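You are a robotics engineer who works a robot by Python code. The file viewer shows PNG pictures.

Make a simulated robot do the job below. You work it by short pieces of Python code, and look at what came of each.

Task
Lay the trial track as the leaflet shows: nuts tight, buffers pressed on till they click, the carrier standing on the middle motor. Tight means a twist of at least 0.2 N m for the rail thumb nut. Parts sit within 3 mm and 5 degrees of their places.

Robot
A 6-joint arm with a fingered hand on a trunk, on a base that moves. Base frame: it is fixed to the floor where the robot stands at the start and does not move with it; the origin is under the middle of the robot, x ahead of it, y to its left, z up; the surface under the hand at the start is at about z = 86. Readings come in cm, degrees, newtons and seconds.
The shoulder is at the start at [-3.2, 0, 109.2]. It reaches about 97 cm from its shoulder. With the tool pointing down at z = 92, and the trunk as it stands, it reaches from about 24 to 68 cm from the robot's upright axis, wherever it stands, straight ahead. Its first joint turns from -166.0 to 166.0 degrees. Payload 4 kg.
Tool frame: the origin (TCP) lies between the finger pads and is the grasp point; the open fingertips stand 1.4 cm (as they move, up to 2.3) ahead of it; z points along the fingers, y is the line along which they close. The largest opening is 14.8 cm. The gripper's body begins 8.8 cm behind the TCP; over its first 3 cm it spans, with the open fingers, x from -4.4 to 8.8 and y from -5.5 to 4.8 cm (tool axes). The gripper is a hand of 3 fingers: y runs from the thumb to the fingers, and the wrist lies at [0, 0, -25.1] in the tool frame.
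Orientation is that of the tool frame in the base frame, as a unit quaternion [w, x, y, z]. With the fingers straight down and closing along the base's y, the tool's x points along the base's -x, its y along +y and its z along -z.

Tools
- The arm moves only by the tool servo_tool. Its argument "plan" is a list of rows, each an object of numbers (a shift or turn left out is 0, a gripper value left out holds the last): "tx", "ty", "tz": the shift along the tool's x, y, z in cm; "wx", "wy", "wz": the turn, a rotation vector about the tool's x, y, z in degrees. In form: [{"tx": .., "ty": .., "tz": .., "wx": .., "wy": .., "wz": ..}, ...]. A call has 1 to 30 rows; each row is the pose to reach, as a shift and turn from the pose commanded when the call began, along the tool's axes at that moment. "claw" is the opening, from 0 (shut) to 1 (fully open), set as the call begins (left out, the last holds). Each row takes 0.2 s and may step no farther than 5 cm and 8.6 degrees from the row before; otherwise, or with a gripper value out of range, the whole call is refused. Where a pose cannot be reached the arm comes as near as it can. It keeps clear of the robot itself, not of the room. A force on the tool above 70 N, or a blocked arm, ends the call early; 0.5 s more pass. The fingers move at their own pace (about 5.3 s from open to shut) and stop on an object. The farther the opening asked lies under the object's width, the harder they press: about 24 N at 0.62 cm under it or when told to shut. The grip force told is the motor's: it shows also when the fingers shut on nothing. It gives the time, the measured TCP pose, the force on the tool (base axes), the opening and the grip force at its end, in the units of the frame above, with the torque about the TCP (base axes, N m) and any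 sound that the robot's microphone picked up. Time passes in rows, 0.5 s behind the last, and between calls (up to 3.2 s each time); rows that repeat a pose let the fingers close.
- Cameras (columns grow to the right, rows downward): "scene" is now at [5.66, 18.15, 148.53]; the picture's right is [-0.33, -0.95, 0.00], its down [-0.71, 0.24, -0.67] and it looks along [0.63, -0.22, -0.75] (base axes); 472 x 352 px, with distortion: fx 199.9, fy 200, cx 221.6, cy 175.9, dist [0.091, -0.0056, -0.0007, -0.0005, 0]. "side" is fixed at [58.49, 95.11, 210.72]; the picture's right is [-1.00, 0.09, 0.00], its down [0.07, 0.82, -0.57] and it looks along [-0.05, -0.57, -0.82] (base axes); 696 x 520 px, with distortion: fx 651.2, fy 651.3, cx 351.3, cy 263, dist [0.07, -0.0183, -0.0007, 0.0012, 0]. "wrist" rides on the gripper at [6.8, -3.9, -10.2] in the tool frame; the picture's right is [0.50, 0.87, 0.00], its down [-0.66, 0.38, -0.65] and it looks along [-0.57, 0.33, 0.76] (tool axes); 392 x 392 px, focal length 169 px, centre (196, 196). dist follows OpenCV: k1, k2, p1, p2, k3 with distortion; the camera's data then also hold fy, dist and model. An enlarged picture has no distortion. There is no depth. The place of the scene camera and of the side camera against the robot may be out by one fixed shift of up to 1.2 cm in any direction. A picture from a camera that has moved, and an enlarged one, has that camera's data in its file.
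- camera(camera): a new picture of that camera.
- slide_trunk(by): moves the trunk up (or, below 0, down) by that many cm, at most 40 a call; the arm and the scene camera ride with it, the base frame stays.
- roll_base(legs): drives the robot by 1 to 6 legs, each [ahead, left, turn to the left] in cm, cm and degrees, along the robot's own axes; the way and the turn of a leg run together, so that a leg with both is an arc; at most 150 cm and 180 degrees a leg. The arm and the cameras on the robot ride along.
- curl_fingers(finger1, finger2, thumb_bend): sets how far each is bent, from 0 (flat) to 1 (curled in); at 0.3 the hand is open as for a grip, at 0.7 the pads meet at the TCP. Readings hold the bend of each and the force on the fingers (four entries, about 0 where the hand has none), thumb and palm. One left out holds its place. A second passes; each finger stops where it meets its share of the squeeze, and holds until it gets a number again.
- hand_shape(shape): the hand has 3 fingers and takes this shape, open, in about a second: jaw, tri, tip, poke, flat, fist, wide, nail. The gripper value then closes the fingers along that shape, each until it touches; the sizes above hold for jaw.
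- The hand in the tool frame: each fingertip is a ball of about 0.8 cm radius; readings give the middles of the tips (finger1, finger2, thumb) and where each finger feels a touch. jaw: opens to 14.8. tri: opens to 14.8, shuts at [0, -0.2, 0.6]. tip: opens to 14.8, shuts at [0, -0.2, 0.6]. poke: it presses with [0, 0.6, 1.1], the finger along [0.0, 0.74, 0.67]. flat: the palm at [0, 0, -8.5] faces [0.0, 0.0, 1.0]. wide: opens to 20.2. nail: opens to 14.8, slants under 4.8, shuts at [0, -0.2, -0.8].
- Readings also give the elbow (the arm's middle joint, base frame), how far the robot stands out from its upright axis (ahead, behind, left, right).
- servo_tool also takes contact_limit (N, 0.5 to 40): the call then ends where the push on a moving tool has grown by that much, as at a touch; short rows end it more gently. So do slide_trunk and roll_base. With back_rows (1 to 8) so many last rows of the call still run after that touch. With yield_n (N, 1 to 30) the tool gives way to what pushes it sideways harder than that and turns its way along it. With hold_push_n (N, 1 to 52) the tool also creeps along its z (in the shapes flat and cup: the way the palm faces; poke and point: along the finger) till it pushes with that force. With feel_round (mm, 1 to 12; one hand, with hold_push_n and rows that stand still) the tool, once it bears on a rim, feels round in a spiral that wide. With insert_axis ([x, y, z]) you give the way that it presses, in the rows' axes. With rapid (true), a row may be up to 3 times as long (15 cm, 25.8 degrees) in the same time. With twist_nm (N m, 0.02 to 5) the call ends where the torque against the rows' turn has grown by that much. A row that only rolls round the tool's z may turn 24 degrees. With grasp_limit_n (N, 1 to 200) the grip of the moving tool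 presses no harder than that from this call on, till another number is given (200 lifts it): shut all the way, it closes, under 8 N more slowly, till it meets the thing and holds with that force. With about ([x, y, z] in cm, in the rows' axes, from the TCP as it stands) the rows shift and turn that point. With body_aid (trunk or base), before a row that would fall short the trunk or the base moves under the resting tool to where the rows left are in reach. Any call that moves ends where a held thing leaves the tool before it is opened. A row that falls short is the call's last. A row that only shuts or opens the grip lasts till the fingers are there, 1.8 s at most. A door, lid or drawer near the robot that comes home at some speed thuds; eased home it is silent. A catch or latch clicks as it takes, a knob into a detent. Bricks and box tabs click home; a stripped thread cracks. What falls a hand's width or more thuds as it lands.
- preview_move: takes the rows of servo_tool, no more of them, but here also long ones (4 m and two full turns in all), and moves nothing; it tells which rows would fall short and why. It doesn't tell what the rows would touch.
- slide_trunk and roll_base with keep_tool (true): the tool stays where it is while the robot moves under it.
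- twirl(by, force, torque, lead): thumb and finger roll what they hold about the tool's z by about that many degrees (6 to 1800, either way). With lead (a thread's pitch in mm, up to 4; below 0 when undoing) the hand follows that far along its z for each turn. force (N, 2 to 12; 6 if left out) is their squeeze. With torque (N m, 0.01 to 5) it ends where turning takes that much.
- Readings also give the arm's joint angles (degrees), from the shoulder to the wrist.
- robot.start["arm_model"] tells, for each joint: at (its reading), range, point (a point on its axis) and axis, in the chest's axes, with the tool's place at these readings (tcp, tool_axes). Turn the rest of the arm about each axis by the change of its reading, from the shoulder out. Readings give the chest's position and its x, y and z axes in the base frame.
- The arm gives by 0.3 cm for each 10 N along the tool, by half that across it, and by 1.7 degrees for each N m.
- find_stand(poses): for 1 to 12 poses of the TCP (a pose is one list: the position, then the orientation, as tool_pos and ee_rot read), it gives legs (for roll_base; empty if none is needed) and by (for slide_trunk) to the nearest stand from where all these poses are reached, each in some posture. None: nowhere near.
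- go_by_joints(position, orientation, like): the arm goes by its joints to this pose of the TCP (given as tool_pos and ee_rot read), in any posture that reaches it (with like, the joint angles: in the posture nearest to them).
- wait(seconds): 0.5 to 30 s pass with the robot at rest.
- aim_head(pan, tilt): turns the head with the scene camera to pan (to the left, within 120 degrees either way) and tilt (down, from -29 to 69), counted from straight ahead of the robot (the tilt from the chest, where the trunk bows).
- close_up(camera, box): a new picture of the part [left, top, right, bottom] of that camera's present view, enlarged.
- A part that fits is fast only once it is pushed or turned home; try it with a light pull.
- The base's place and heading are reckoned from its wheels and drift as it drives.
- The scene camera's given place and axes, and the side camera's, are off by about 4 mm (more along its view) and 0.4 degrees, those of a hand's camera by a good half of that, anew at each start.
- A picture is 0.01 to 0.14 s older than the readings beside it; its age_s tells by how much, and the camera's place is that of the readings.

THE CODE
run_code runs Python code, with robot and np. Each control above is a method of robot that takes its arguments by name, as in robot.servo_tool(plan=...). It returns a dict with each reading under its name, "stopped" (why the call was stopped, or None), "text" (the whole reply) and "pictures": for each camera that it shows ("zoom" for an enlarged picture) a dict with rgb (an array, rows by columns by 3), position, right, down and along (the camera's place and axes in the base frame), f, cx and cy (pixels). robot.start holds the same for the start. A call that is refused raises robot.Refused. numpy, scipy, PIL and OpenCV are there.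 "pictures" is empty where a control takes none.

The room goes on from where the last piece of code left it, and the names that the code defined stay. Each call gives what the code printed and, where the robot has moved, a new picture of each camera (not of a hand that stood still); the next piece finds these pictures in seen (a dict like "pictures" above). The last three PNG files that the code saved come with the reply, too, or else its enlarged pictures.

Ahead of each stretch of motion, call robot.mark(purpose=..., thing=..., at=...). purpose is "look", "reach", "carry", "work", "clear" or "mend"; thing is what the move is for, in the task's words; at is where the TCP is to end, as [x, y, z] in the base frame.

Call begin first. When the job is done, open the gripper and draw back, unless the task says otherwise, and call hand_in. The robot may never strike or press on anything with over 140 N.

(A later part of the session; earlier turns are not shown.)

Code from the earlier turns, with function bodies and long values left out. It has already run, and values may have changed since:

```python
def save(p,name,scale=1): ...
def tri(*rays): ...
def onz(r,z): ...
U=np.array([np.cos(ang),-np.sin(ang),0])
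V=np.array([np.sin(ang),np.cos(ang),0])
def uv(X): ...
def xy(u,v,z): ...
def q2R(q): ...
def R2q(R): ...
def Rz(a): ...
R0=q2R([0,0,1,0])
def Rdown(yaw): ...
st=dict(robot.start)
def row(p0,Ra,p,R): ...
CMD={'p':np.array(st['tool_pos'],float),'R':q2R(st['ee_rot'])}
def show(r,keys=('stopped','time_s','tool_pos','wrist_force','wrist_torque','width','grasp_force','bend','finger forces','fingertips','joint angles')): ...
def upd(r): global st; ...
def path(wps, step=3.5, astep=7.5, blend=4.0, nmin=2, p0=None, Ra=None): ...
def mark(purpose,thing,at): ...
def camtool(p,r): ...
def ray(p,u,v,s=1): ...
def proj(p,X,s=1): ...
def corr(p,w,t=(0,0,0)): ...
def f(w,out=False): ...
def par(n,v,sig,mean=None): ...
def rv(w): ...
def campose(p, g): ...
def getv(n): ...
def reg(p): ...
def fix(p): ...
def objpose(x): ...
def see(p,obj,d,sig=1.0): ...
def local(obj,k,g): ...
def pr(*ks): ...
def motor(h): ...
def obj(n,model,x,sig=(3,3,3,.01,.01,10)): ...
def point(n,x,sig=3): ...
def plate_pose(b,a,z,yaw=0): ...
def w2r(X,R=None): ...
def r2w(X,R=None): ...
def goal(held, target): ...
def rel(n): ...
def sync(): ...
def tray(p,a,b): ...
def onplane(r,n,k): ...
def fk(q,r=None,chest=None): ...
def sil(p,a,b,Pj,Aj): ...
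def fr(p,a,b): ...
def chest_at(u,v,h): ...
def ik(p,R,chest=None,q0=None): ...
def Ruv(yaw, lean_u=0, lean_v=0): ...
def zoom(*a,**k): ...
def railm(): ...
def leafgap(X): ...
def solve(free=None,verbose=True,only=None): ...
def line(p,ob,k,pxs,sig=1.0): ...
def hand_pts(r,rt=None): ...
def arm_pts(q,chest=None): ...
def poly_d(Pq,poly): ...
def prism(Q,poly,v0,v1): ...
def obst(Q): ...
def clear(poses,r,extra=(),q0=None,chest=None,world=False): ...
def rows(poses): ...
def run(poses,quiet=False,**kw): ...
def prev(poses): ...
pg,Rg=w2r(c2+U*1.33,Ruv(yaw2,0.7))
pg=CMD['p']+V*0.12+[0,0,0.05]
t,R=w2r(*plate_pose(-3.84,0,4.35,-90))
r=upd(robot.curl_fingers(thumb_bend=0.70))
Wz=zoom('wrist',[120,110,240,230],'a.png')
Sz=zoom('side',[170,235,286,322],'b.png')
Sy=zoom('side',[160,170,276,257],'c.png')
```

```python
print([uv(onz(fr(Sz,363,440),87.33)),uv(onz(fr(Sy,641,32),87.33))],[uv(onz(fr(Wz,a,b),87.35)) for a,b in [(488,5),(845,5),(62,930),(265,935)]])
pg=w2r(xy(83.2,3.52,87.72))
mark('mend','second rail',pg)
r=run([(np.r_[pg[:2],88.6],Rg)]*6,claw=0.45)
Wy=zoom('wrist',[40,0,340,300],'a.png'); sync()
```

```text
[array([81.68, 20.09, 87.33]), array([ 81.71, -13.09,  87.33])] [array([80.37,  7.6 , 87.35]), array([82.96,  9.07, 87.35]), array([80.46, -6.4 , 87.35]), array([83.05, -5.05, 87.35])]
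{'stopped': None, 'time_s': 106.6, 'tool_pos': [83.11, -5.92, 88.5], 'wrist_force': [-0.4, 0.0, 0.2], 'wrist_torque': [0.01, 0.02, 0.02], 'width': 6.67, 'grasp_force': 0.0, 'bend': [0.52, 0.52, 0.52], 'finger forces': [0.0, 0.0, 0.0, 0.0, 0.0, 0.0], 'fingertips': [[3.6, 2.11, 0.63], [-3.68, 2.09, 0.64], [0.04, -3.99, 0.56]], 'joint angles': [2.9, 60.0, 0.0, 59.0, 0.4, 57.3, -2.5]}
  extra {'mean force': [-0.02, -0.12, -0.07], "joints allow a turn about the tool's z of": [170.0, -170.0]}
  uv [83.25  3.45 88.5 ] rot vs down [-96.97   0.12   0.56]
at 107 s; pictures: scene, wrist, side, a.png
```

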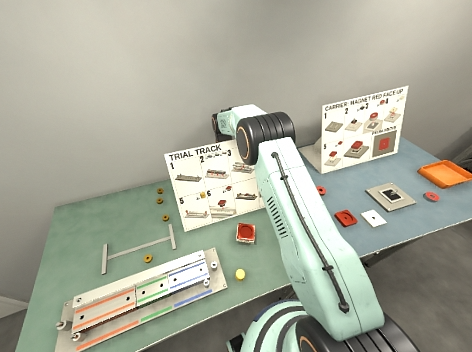

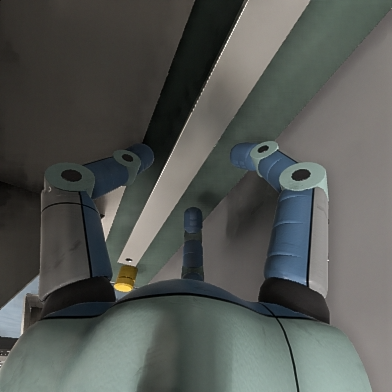

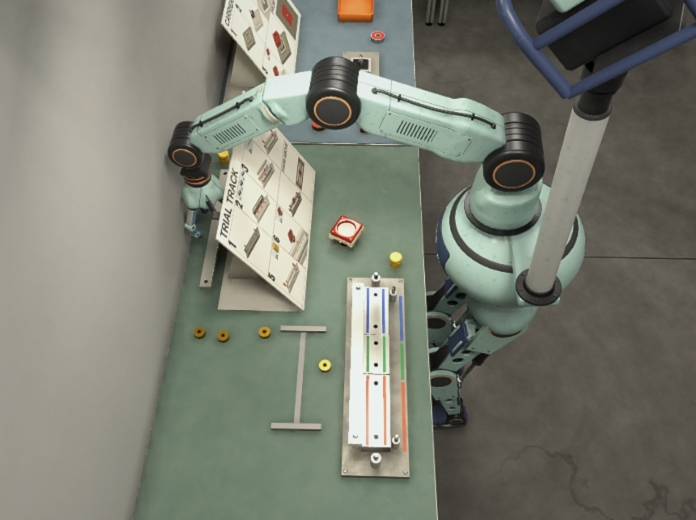

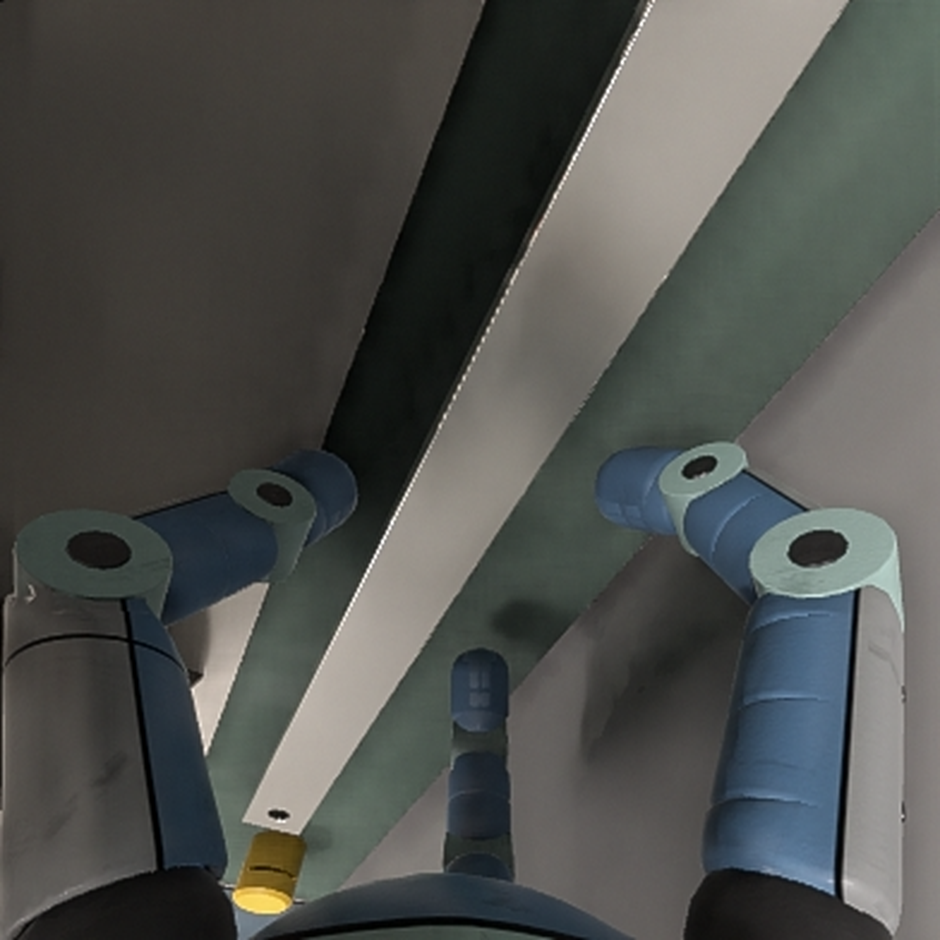

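```python
E=[onz(fr(Wy,a,b),87.35) for a,b in [(279,815),(650,5),(846,5),(395,520),(590,400)]]
for x in E: print(uv(x),CMD['R'].T@(w2r(x)-CMD['p']))
print(uv(onz(fr(Wy,483,5),86.3)),uv(onz(fr(Wy,325,445),86.3)),uv(r2w(CMD['p'])))
Sz=zoom('side',[170,235,286,322],'b.png')
```

```text
[ 82.2  -12.61  87.35] [-16.29  -0.83   1.15]
[80.76 13.46 87.35] [ 9.77 -2.49  1.18]
[83.27 14.87 87.35] [11.2   0.01  1.15]
[80.87  3.56 87.35] [-0.13 -2.29  1.18]
[83.39  8.42 87.35] [4.75 0.19 1.15]
[78.53 12.39 86.3 ] [78.61  4.05 86.3 ] [83.17  3.67 88.5 ]
at 107 s; pictures: b.png
```

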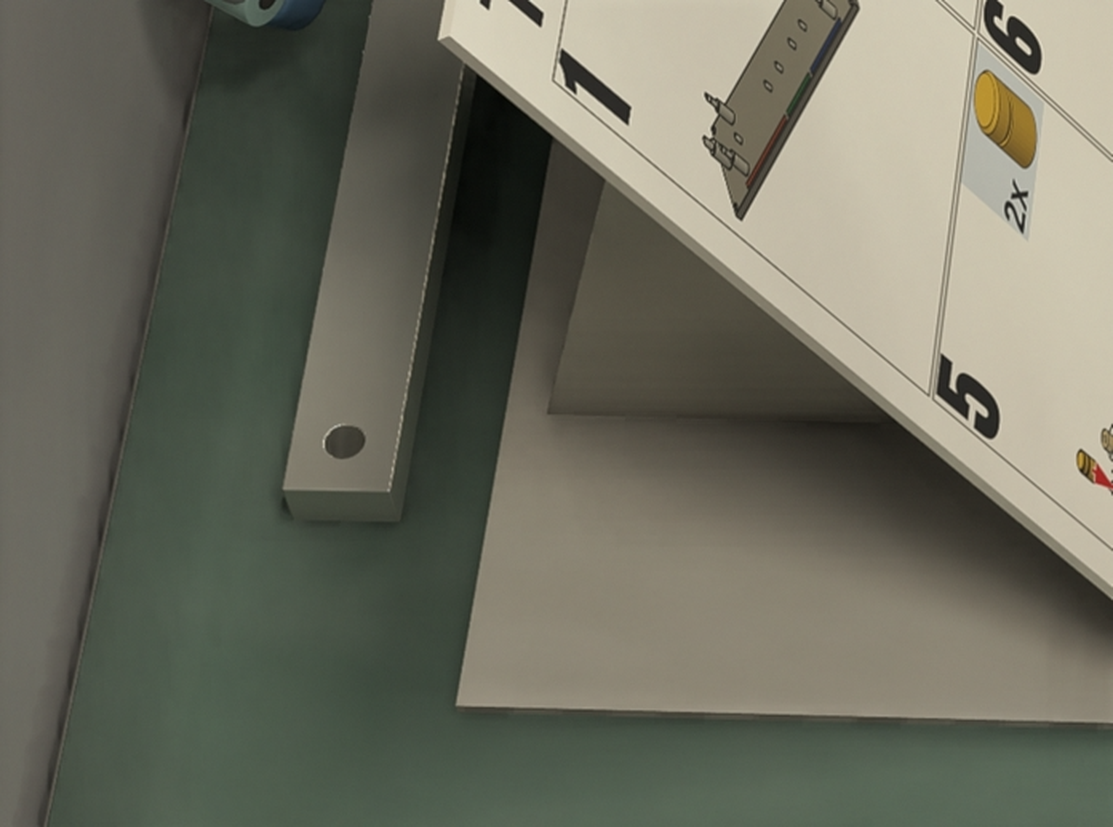

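```python
pg,Rg=w2r(xy(82.87,3.55,87.5),Ruv(-90,0.4))
mark('mend','second rail',pg)
p1=CMD['p'].copy()
ps=[(np.r_[(p1+(pg-p1)*s)[:2],z],Rg) for s,z in ((.3,88.45),(.7,88.35),(1,88.2),(1,87.95),(1,87.75),(1,87.6),(1,87.52))]
r=run(ps,claw=0.36,contact_limit=3)
if r['tool_pos'][2]<87.7:
    pg=CMD['p'].copy()
    r=run([(pg,CMD['R'])]*4,claw=0.0,grasp_limit_n=14)
Wz=zoom('wrist',[120,110,240,230],'a.png')
Sz=zoom('side',[170,235,286,322],'b.png')
Sy=zoom('side',[160,170,276,257],'c.png')
```

```text
{'stopped': None, 'time_s': 108.4, 'tool_pos': [82.75, -6.23, 87.66], 'wrist_force': [0.2, -0.5, -1.0], 'wrist_torque': [-0.01, -0.02, 0.02], 'width': 5.38, 'grasp_force': 0.1, 'bend': [0.56, 0.56, 0.55], 'finger forces': [0.0, 0.0, 0.0, 0.0, 0.1, 0.1], 'fingertips': [[3.03, 1.72, 0.64], [-3.01, 1.71, 0.62], [0.02, -3.43, 0.59]], 'joint angles': [3.0, 60.4, 0.0, 60.0, 0.4, 55.9, -3.1]}
  extra {"joints allow a turn about the tool's z of": [170.0, -170.0]}
  uv [82.93  3.11 87.66] rot vs down [-96.65   0.19   0.48]
{'stopped': None, 'time_s': 111.9, 'tool_pos': [82.75, -6.23, 87.64], 'wrist_force': [-1.1, 0.2, -0.6], 'wrist_torque': [-0.01, 0.0, -0.05], 'width': 2.87, 'grasp_force': 14.1, 'bend': [0.69, 0.71, 0.58], 'finger forces': [7.1, 12.5, 0.0, 0.0, 14.7, 0.0], 'fingertips': [[1.07, 0.74, 0.19], [-0.16, 0.74, 0.42], [0.0, -2.95, 0.6]], 'joint angles': [3.0, 60.4, 0.0, 60.0, 0.4, 55.9, -3.0]}
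  extra {'mean force': [0.27, -0.39, 0.51], 'touch': [[0.74, 0.27, 0.18], [-0.07, 0.31, 0.37], [0.05, -2.37, 0.61]], "joints allow a turn about the tool's z of": [170.0, -170.0]}
  uv [82.93  3.11 87.64] rot vs down [-96.81   0.19   0.48]
at 112 s; pictures: scene, wrist, side, a.png, b.png, c.png
```

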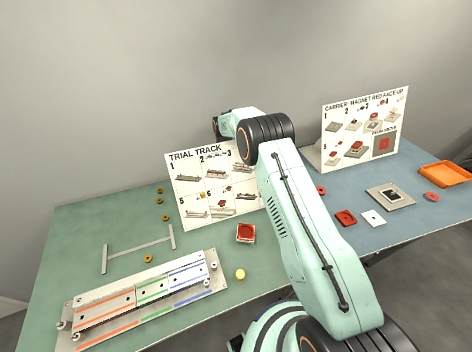

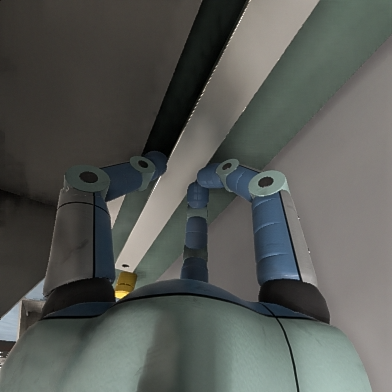

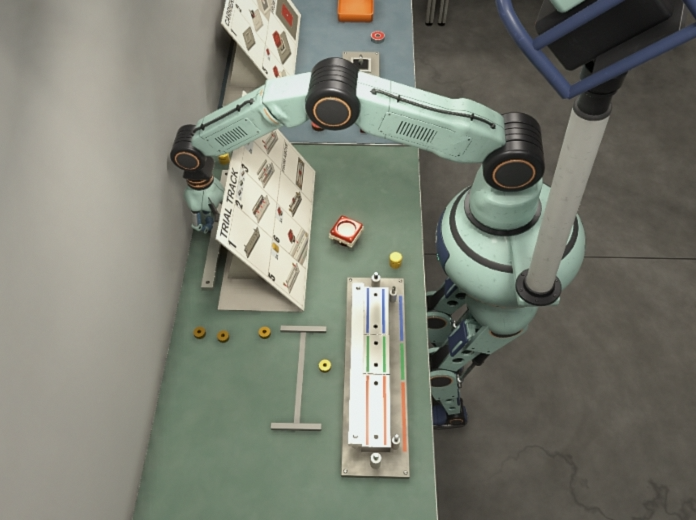

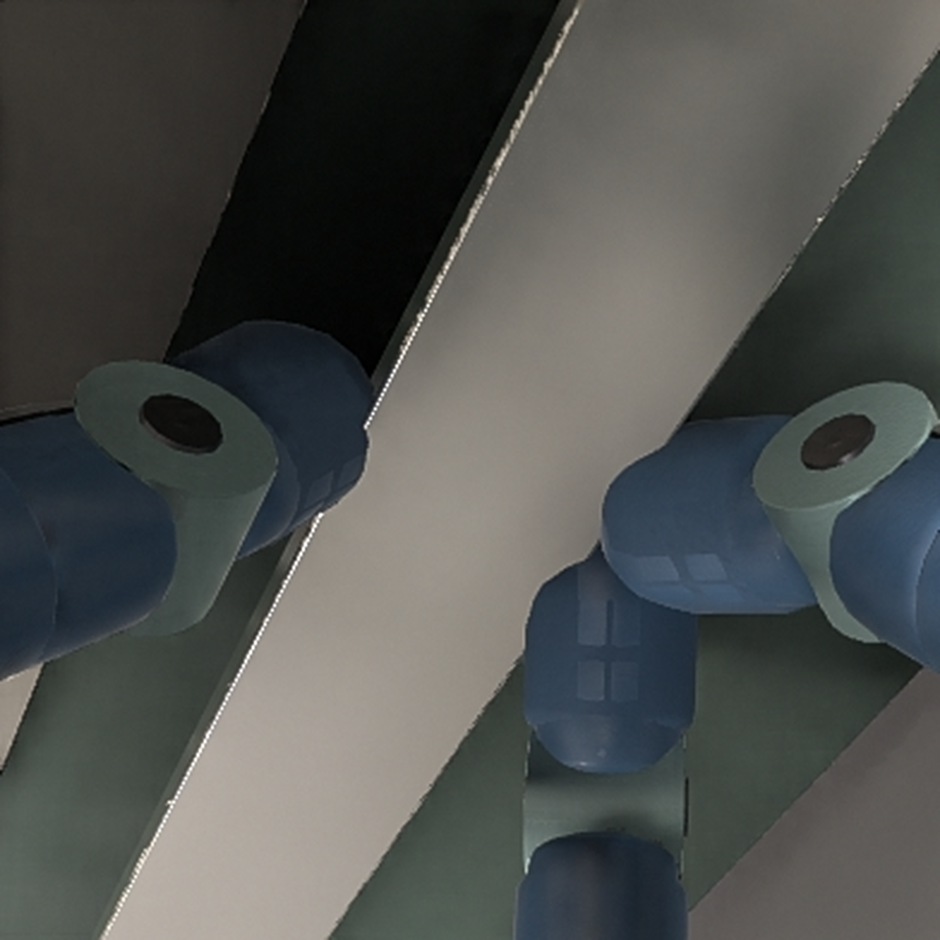

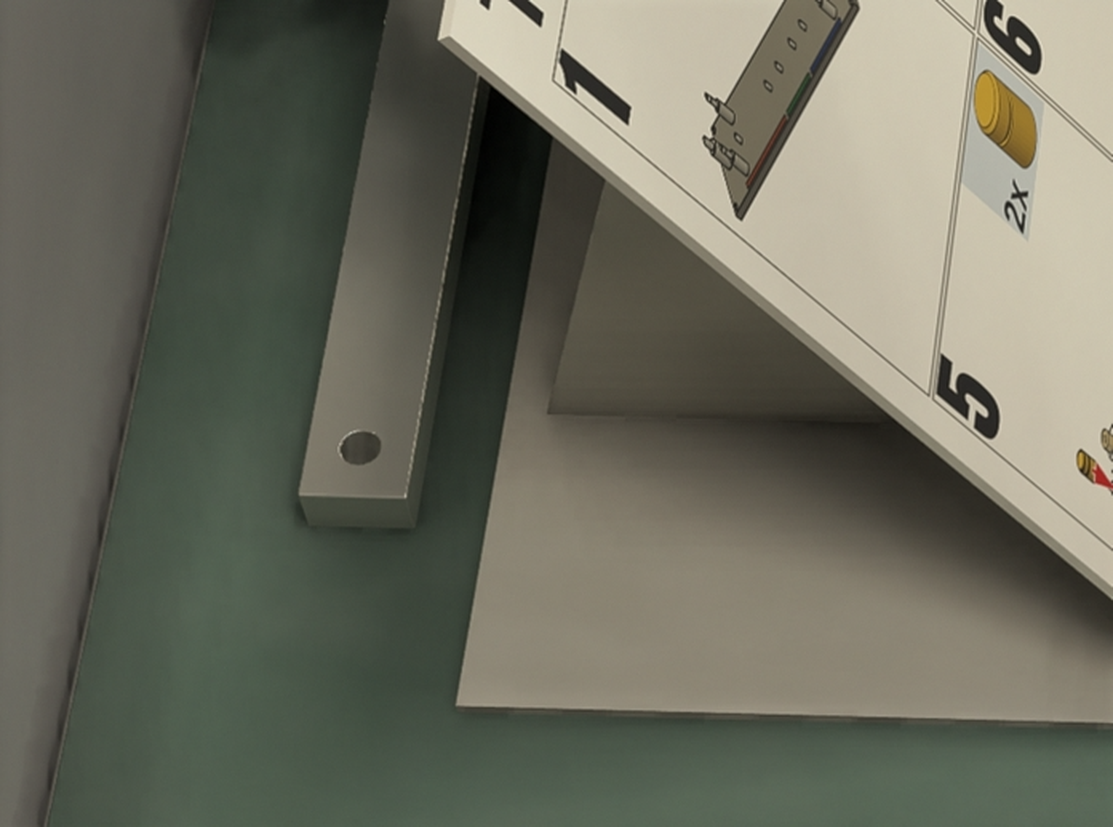

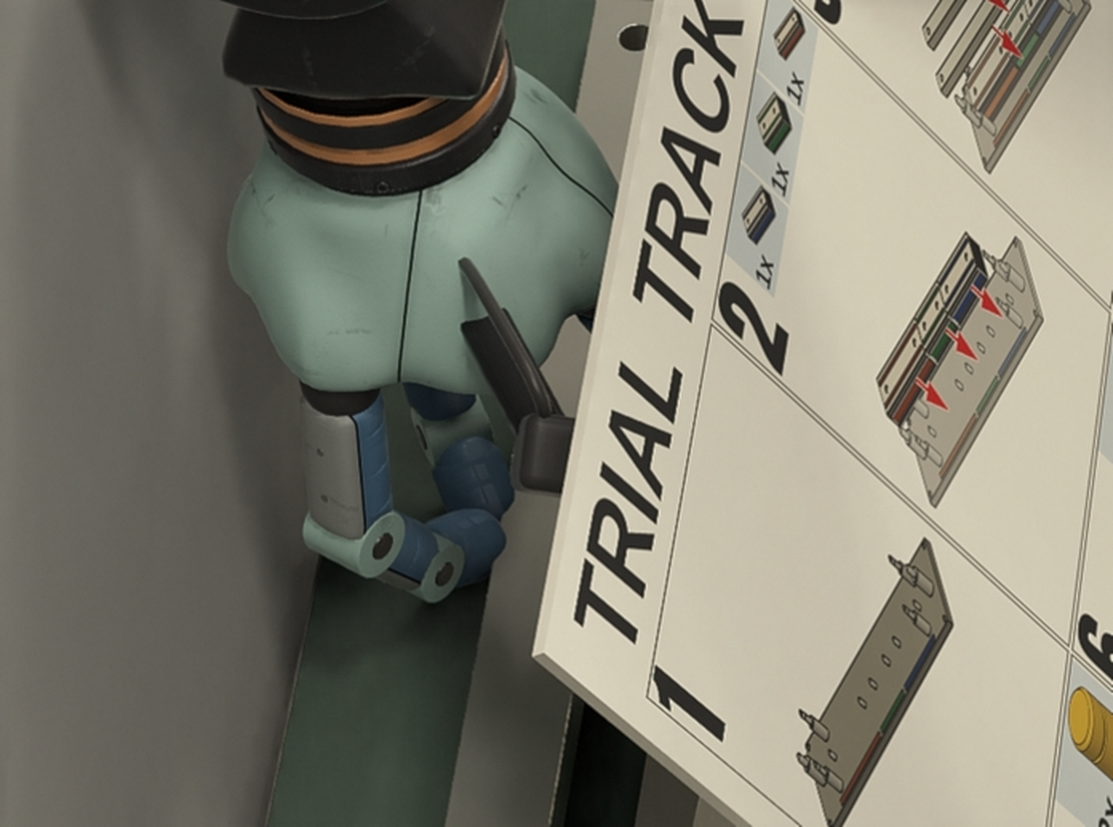

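```python
mark('mend','second rail',pg-[0,0,0.2])
r=run([(CMD['p'],CMD['R'])]*5,grasp_limit_n=4,hold_push_n=9)
r=run([(CMD['p'],CMD['R'])]*5,grasp_limit_n=16,claw=0.0)
Wz=zoom('wrist',[120,110,240,230],'a.png')
Sz=zoom('side',[170,235,286,322],'b.png')
Sy=zoom('side',[160,170,276,257],'c.png')
```

```text
{'stopped': None, 'time_s': 113.4, 'tool_pos': [82.75, -6.06, 87.42], 'wrist_force': [0.3, -0.3, 9.4], 'wrist_torque': [-0.01, 0.2, 0.04], 'width': 2.96, 'grasp_force': 4.3, 'bend': [0.66, 0.71, 0.58], 'finger forces': [1.4, 6.3, 0.0, 0.1, 10.3, 0.1], 'fingertips': [[1.58, 0.84, 0.38], [-0.23, 0.71, 0.54], [-0.02, -2.97, 0.54]], 'joint angles': [3.0, 60.9, 0.0, 59.3, 0.4, 56.2, -3.1]}
  extra {'mean force': [0.33, -0.07, 7.16], 'touch': [[1.57, 0.11, 0.37], [-0.38, 0.08, 0.43], [-0.04, -2.67, 0.8]], "joints allow a turn about the tool's z of": [170.0, -170.0]}
  uv [82.91  3.27 87.42] rot vs down [-96.65   0.12   0.72]
{'stopped': None, 'time_s': 114.5, 'tool_pos': [82.75, -6.07, 87.37], 'wrist_force': [0.6, -1.0, 8.5], 'wrist_torque': [0.0, 0.24, -0.07], 'width': 2.93, 'grasp_force': 15.7, 'bend': [0.69, 0.72, 0.58], 'finger forces': [8.9, 15.5, 0.1, 0.0, 21.7, 0.0], 'fingertips': [[1.06, 0.71, 0.17], [-0.21, 0.59, 0.35], [0.0, -3.02, 0.43]], 'joint angles': [3.0, 61.1, 0.0, 59.1, 0.3, 56.4, -3.0]}
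  extra {'mean force': [0.53, -0.37, 8.14], 'touch': [[0.92, 0.23, 0.28], [-0.13, 0.16, 0.34], [-0.02, -2.63, 0.69]], "joints allow a turn about the tool's z of": [170.0, -170.0]}
  uv [82.91  3.26 87.37] rot vs down [-96.81   0.12   0.72]
at 115 s; pictures: scene, wrist, side, a.png, b.png, c.png
```

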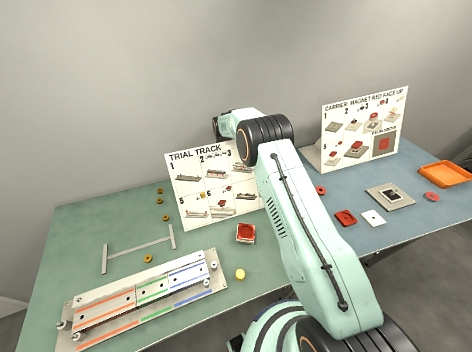

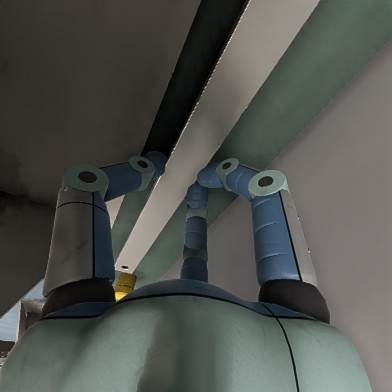

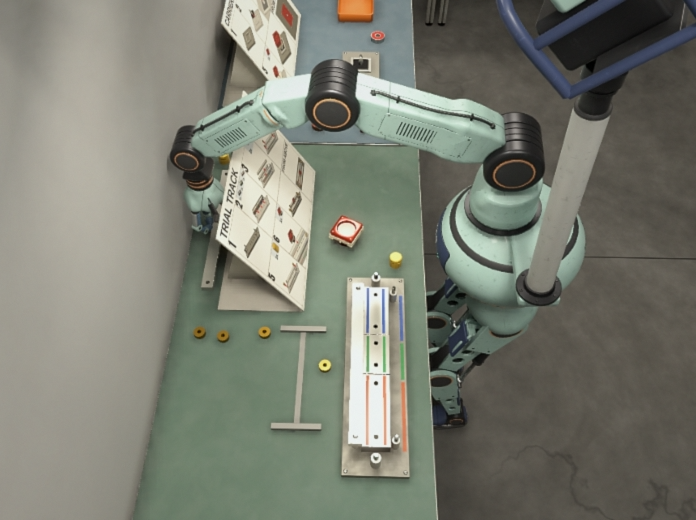

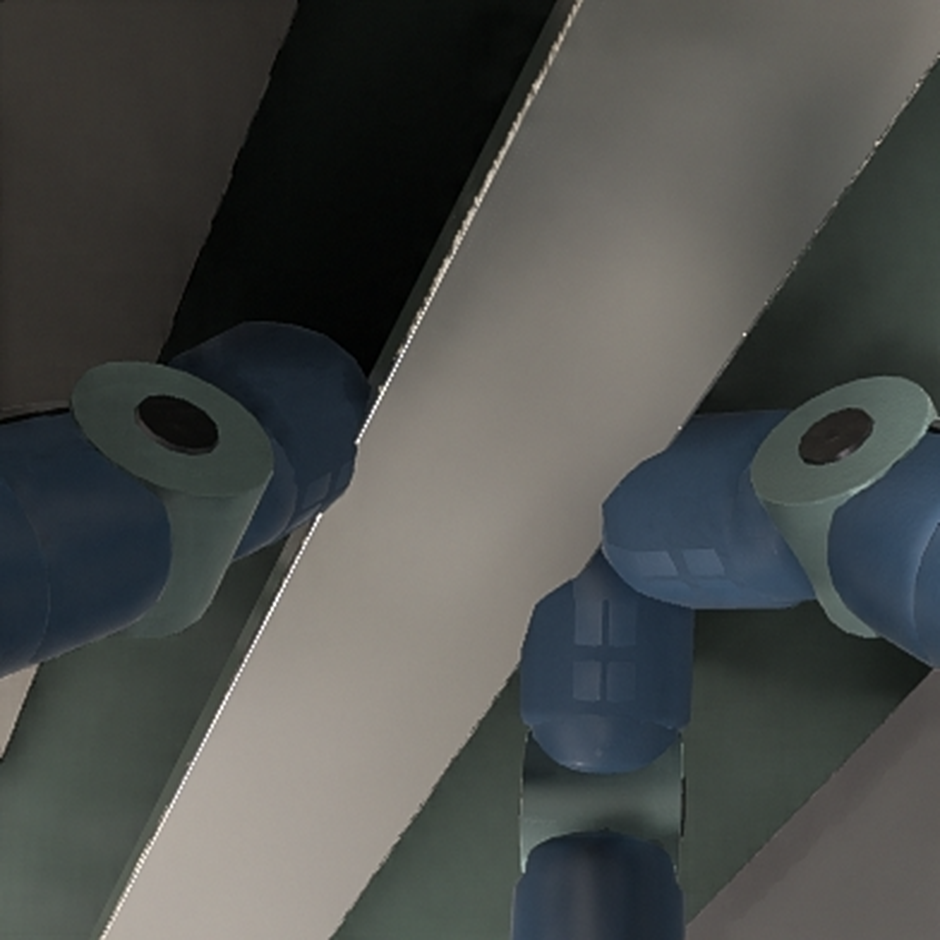

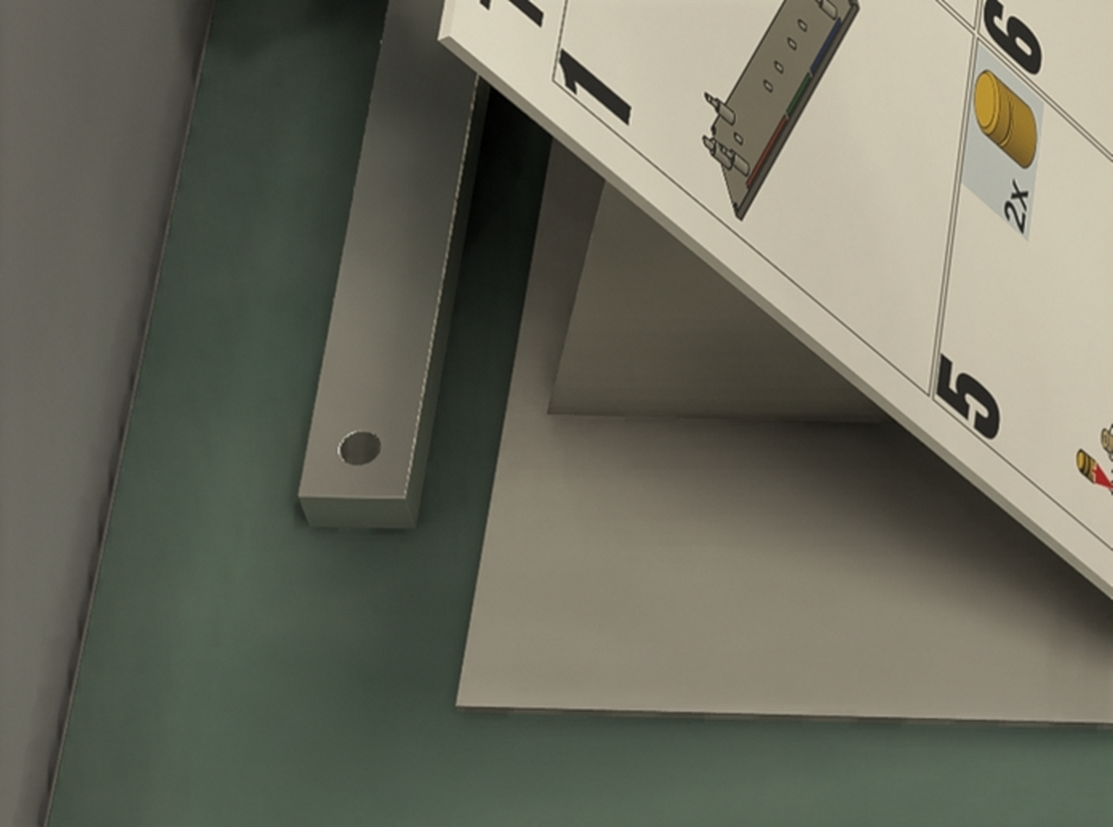

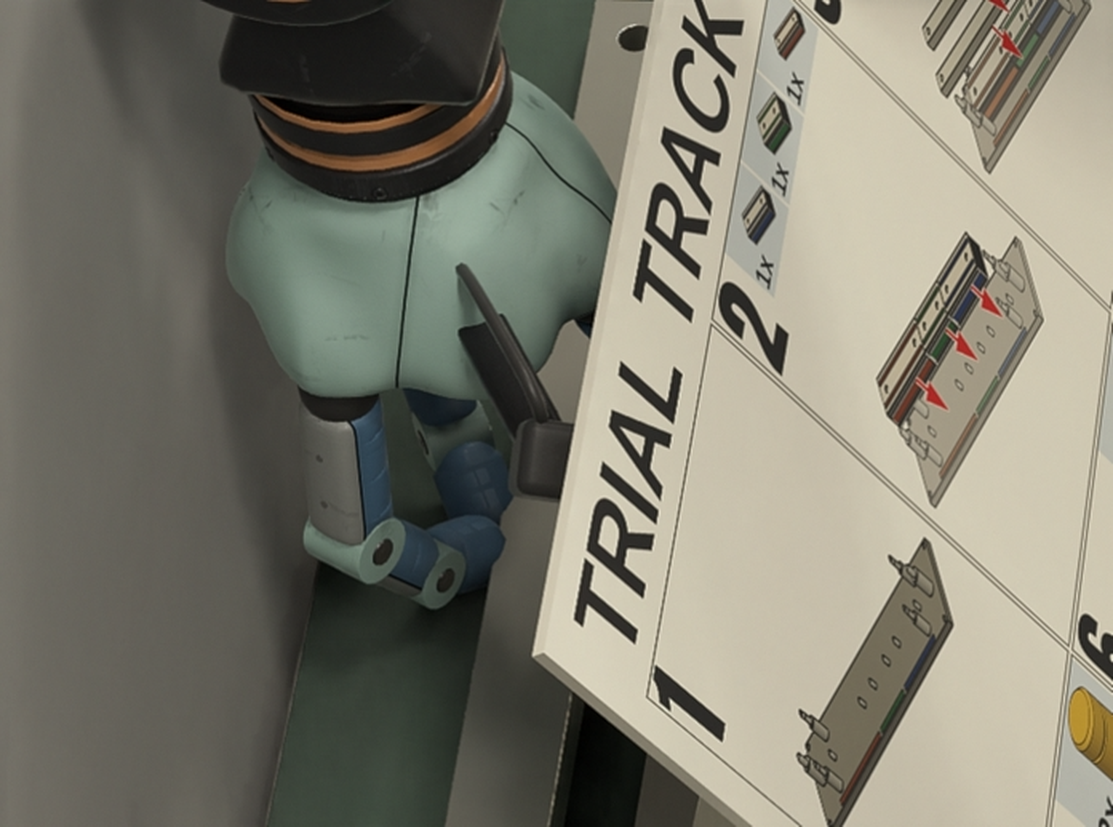

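```python
CMD['p']=np.array(st['tool_pos'])-[0,0,0.25]; pg=CMD['p'].copy()
t,R=w2r(*plate_pose(-3.84,0,4.35,-90))
mark('carry','second rail',t+U*1.1+[0,0,0.2])
r=run([(pg+[0,0,z],CMD['R']) for z in (0.25,0.6,1.1,1.8,2.6,3.4,4.0)])
Wz=zoom('wrist',[120,110,240,230],'a.png')
Sz=zoom('side',[150,150,340,292],'b.png')
```

```text
{'stopped': None, 'time_s': 116.3, 'tool_pos': [82.86, -6.16, 90.95], 'wrist_force': [0.1, -0.2, -3.4], 'wrist_torque': [-0.03, -0.05, -0.01], 'width': 2.9, 'grasp_force': 15.6, 'bend': [0.69, 0.72, 0.58], 'finger forces': [7.8, 15.0, 0.0, 0.1, 19.5, 0.0], 'fingertips': [[1.21, 0.68, 0.17], [-0.21, 0.59, 0.35], [0.03, -3.02, 0.58]], 'joint angles': [3.0, 57.3, 0.0, 60.4, 0.4, 58.5, -3.1]}
  extra {'touch': [[1.04, 0.1, 0.49], [-0.07, 0.01, 0.51], [-0.05, -2.57, 0.66]], "joints allow a turn about the tool's z of": [170.0, -170.0]}
  uv [83.03  3.19 90.95] rot vs down [-96.65   0.19   0.48]
at 116 s; pictures: scene, wrist, side, a.png, b.png
```

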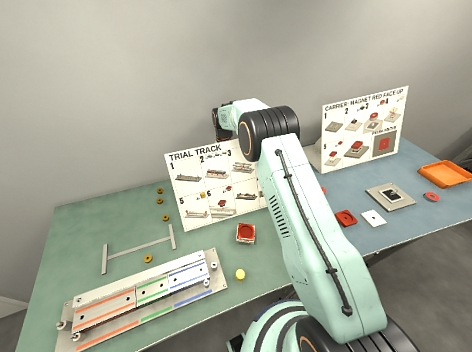

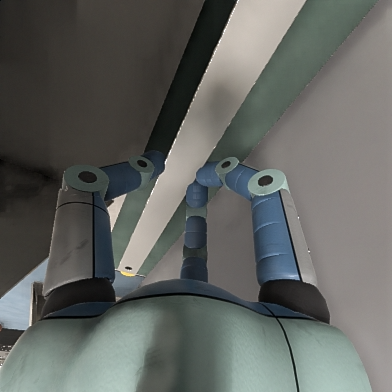

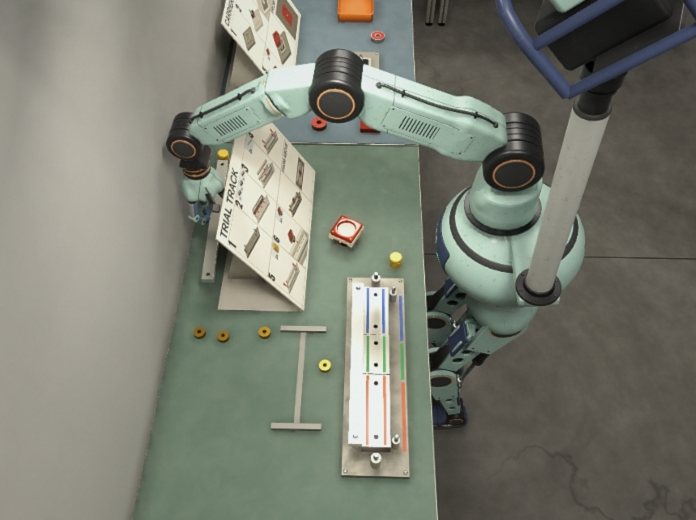

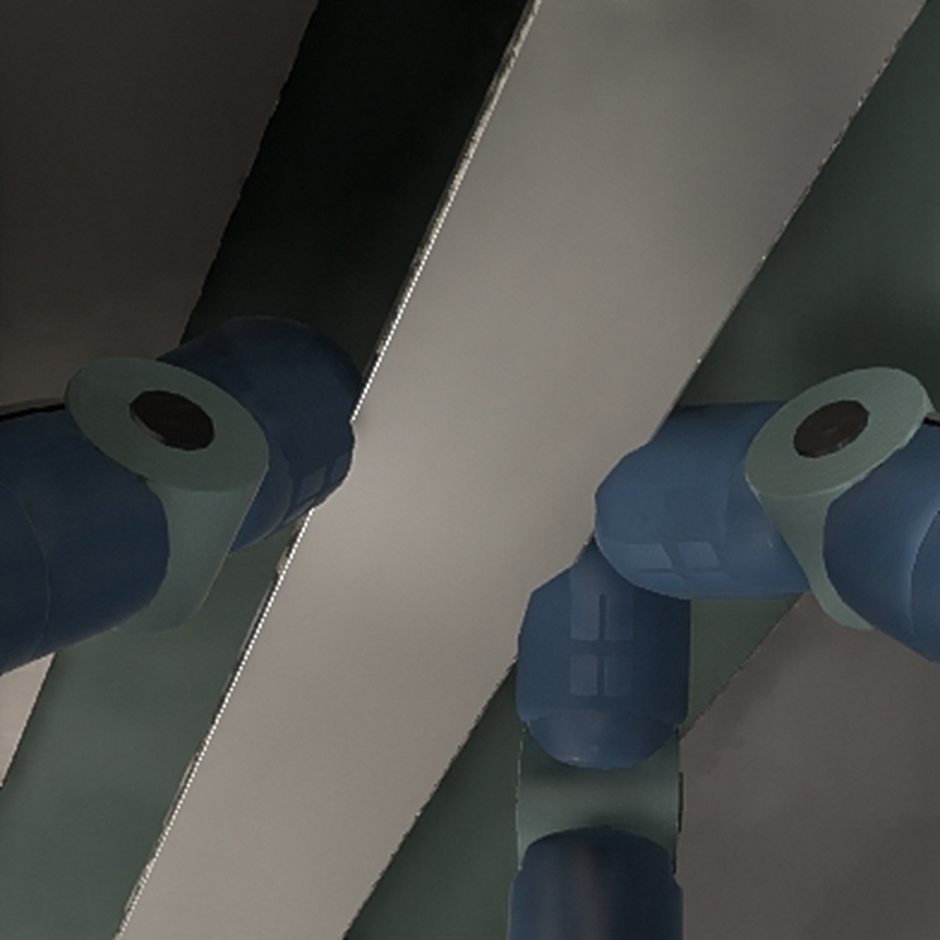

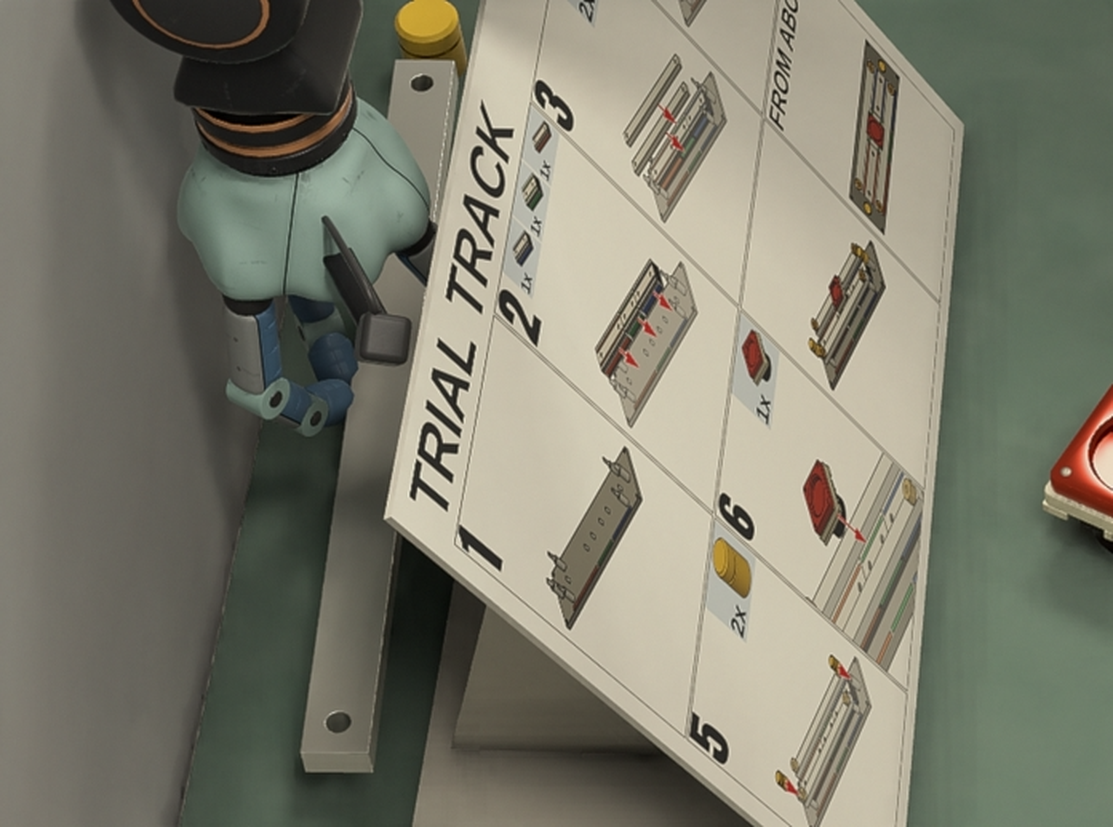

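```python
CMD['p']=np.array(st['tool_pos'])+[0,0,0.1]; p1=CMD['p'].copy()
Rp=Rz(-2)@R@R0
po=t+1.25*U-0.25*V; po[2]=95.8
ps=path([(p1+[0,0,20],CMD['R']),(p1-U*1.5+[0,0,27],Ruv(-90,-5)),(xy(70,6,119),Ruv(-90,-3)),(po+[0,0,5],Rp),(po,Rp)],step=3.2,blend=3.5)
print(len(ps),prev(ps)); assert prev(ps).startswith('every')
ex=[('rail',np.array([s,y-0.035*s,1.5]),0) for s in np.linspace(-18,18,13) for y in (-2.6,0.1)]
b,qs=clear(ps,3.0,ex); print(b); assert min(v[0] for v in b.values())>1
r=run(ps)
Wt=zoom('wrist',[40,0,340,300],'a.png')
St=zoom('side',[250,255,510,450],'b.png')
Ct=zoom('scene',[40,218,220,352],'c.png')
```

```text
31 every row is in reach
{'leaf': (1.77, 'finger', 5), 'prop': (1.7, 'finger', 0), 'foot': (4.5, 'rail', 0), 'wall': (1.47, 'body', 5), 'leaf2': (24.6, 'rail', 0)}
{'stopped': None, 'time_s': 123.3, 'tool_pos': [45.08, 35.28, 95.7], 'wrist_force': [0.0, 0.2, -4.6], 'wrist_torque': [-0.01, -0.05, -0.01], 'width': 2.81, 'grasp_force': 16.2, 'bend': [0.69, 0.72, 0.58], 'finger forces': [8.3, 14.6, 0.1, 0.0, 20.5, 0.0], 'fingertips': [[1.22, 0.51, 0.32], [-0.1, 0.61, 0.45], [0.03, -3.02, 0.58]], 'joint angles': [-55.1, 23.7, 0.0, 122.9, -6.7, 31.3, 62.6]}
  extra {'touch': [[1.15, -0.05, 0.5], [-0.15, 0.09, 0.51], [-0.01, -2.63, 0.61]], "joints allow a turn about the tool's z of": [110.0, -230.0]}
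  uv [40.83 40.12 95.7 ] rot vs down [-98.35  -0.15   0.17]
at 123 s; pictures: scene, wrist, side, a.png, b.png, c.png
```

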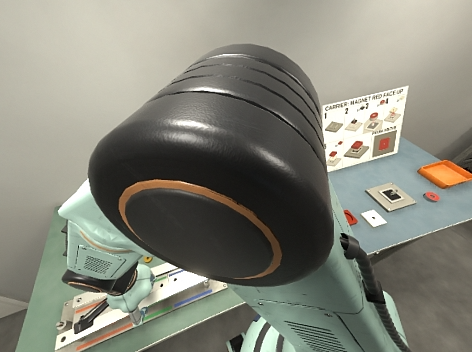

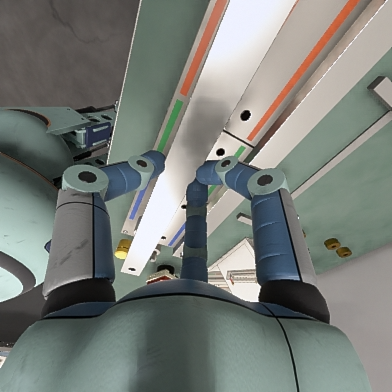

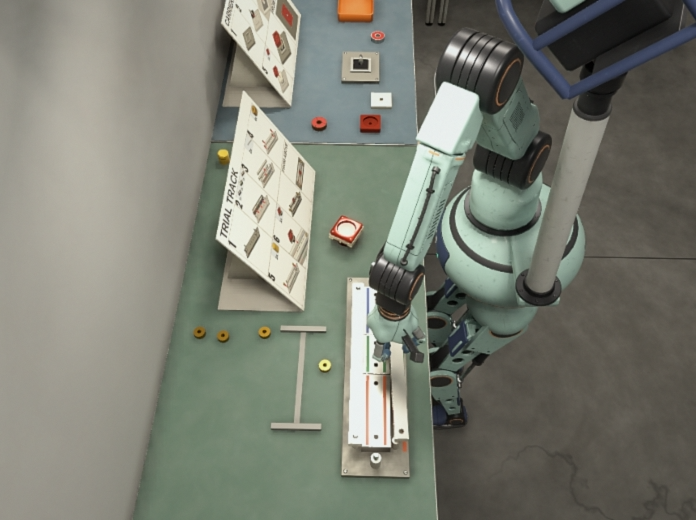

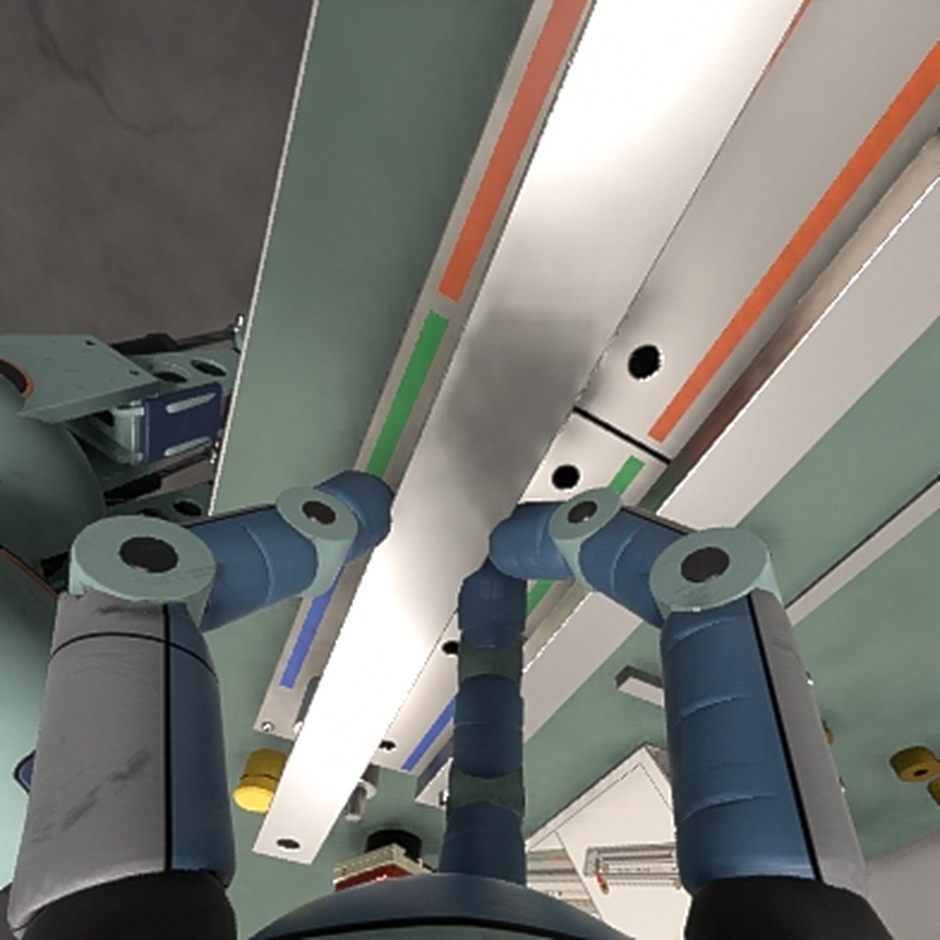

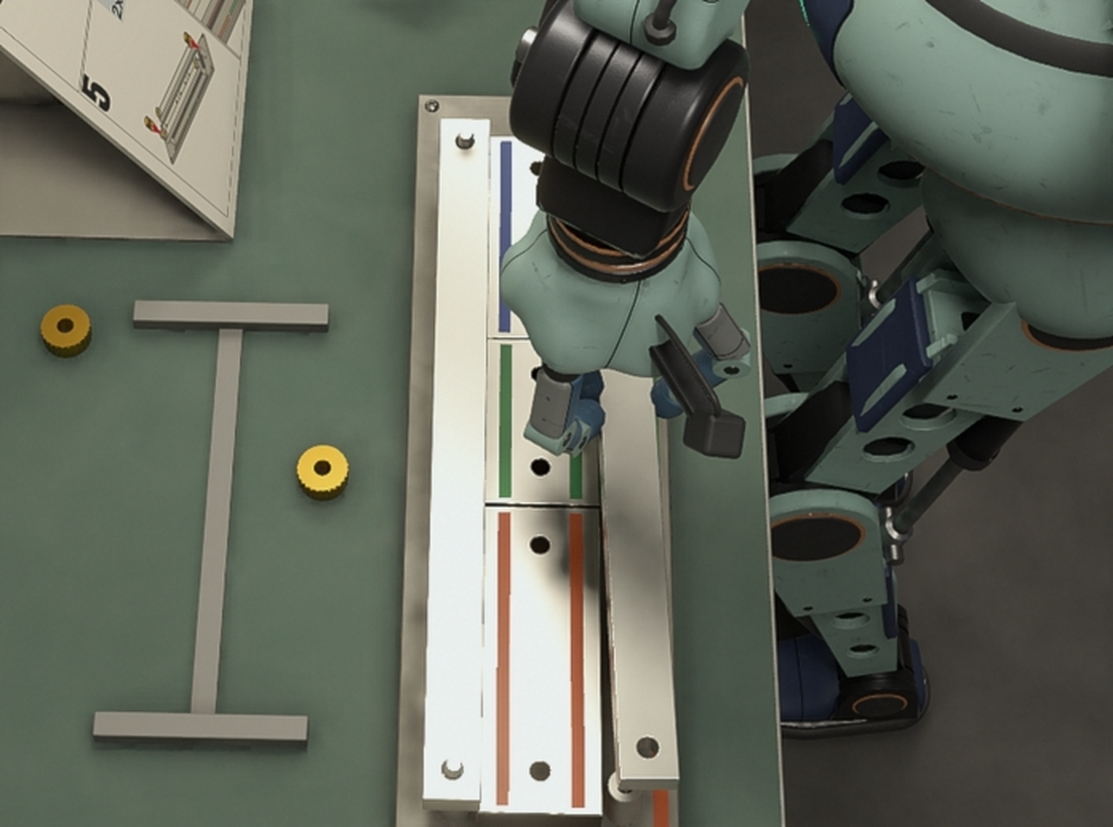

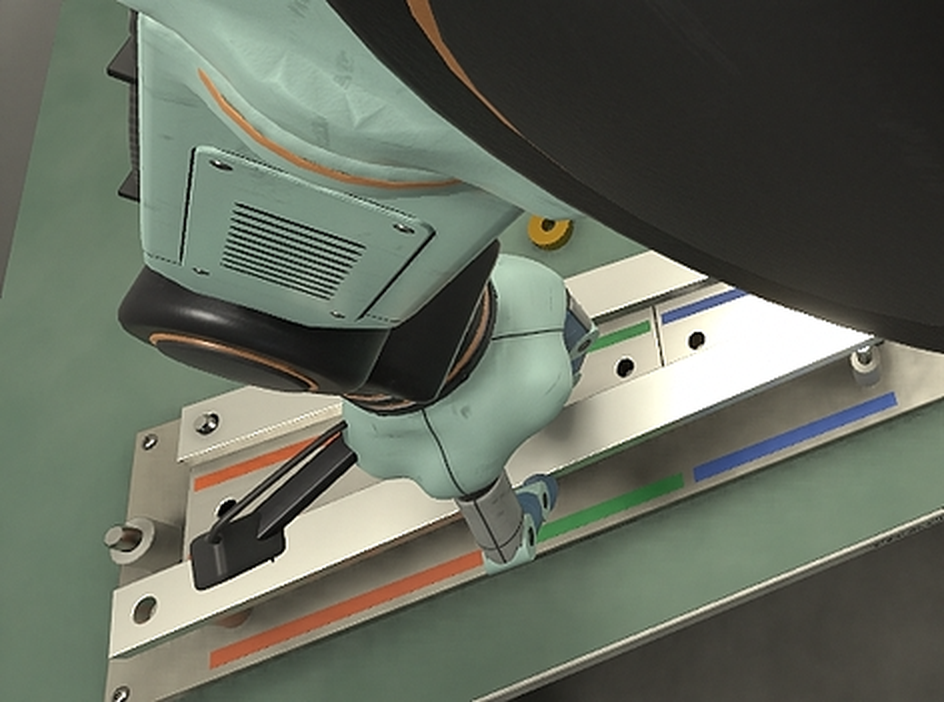

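```python
Su=zoom('side',[318,385,434,472],'a.png')
Cu=zoom('scene',[45,290,125,350],'b.png')
Cv=zoom('scene',[150,255,230,315])
Wu=zoom('wrist',[100,205,180,285],'c.png')
```

```text
at 123 s; pictures: a.png, b.png, c.png
```

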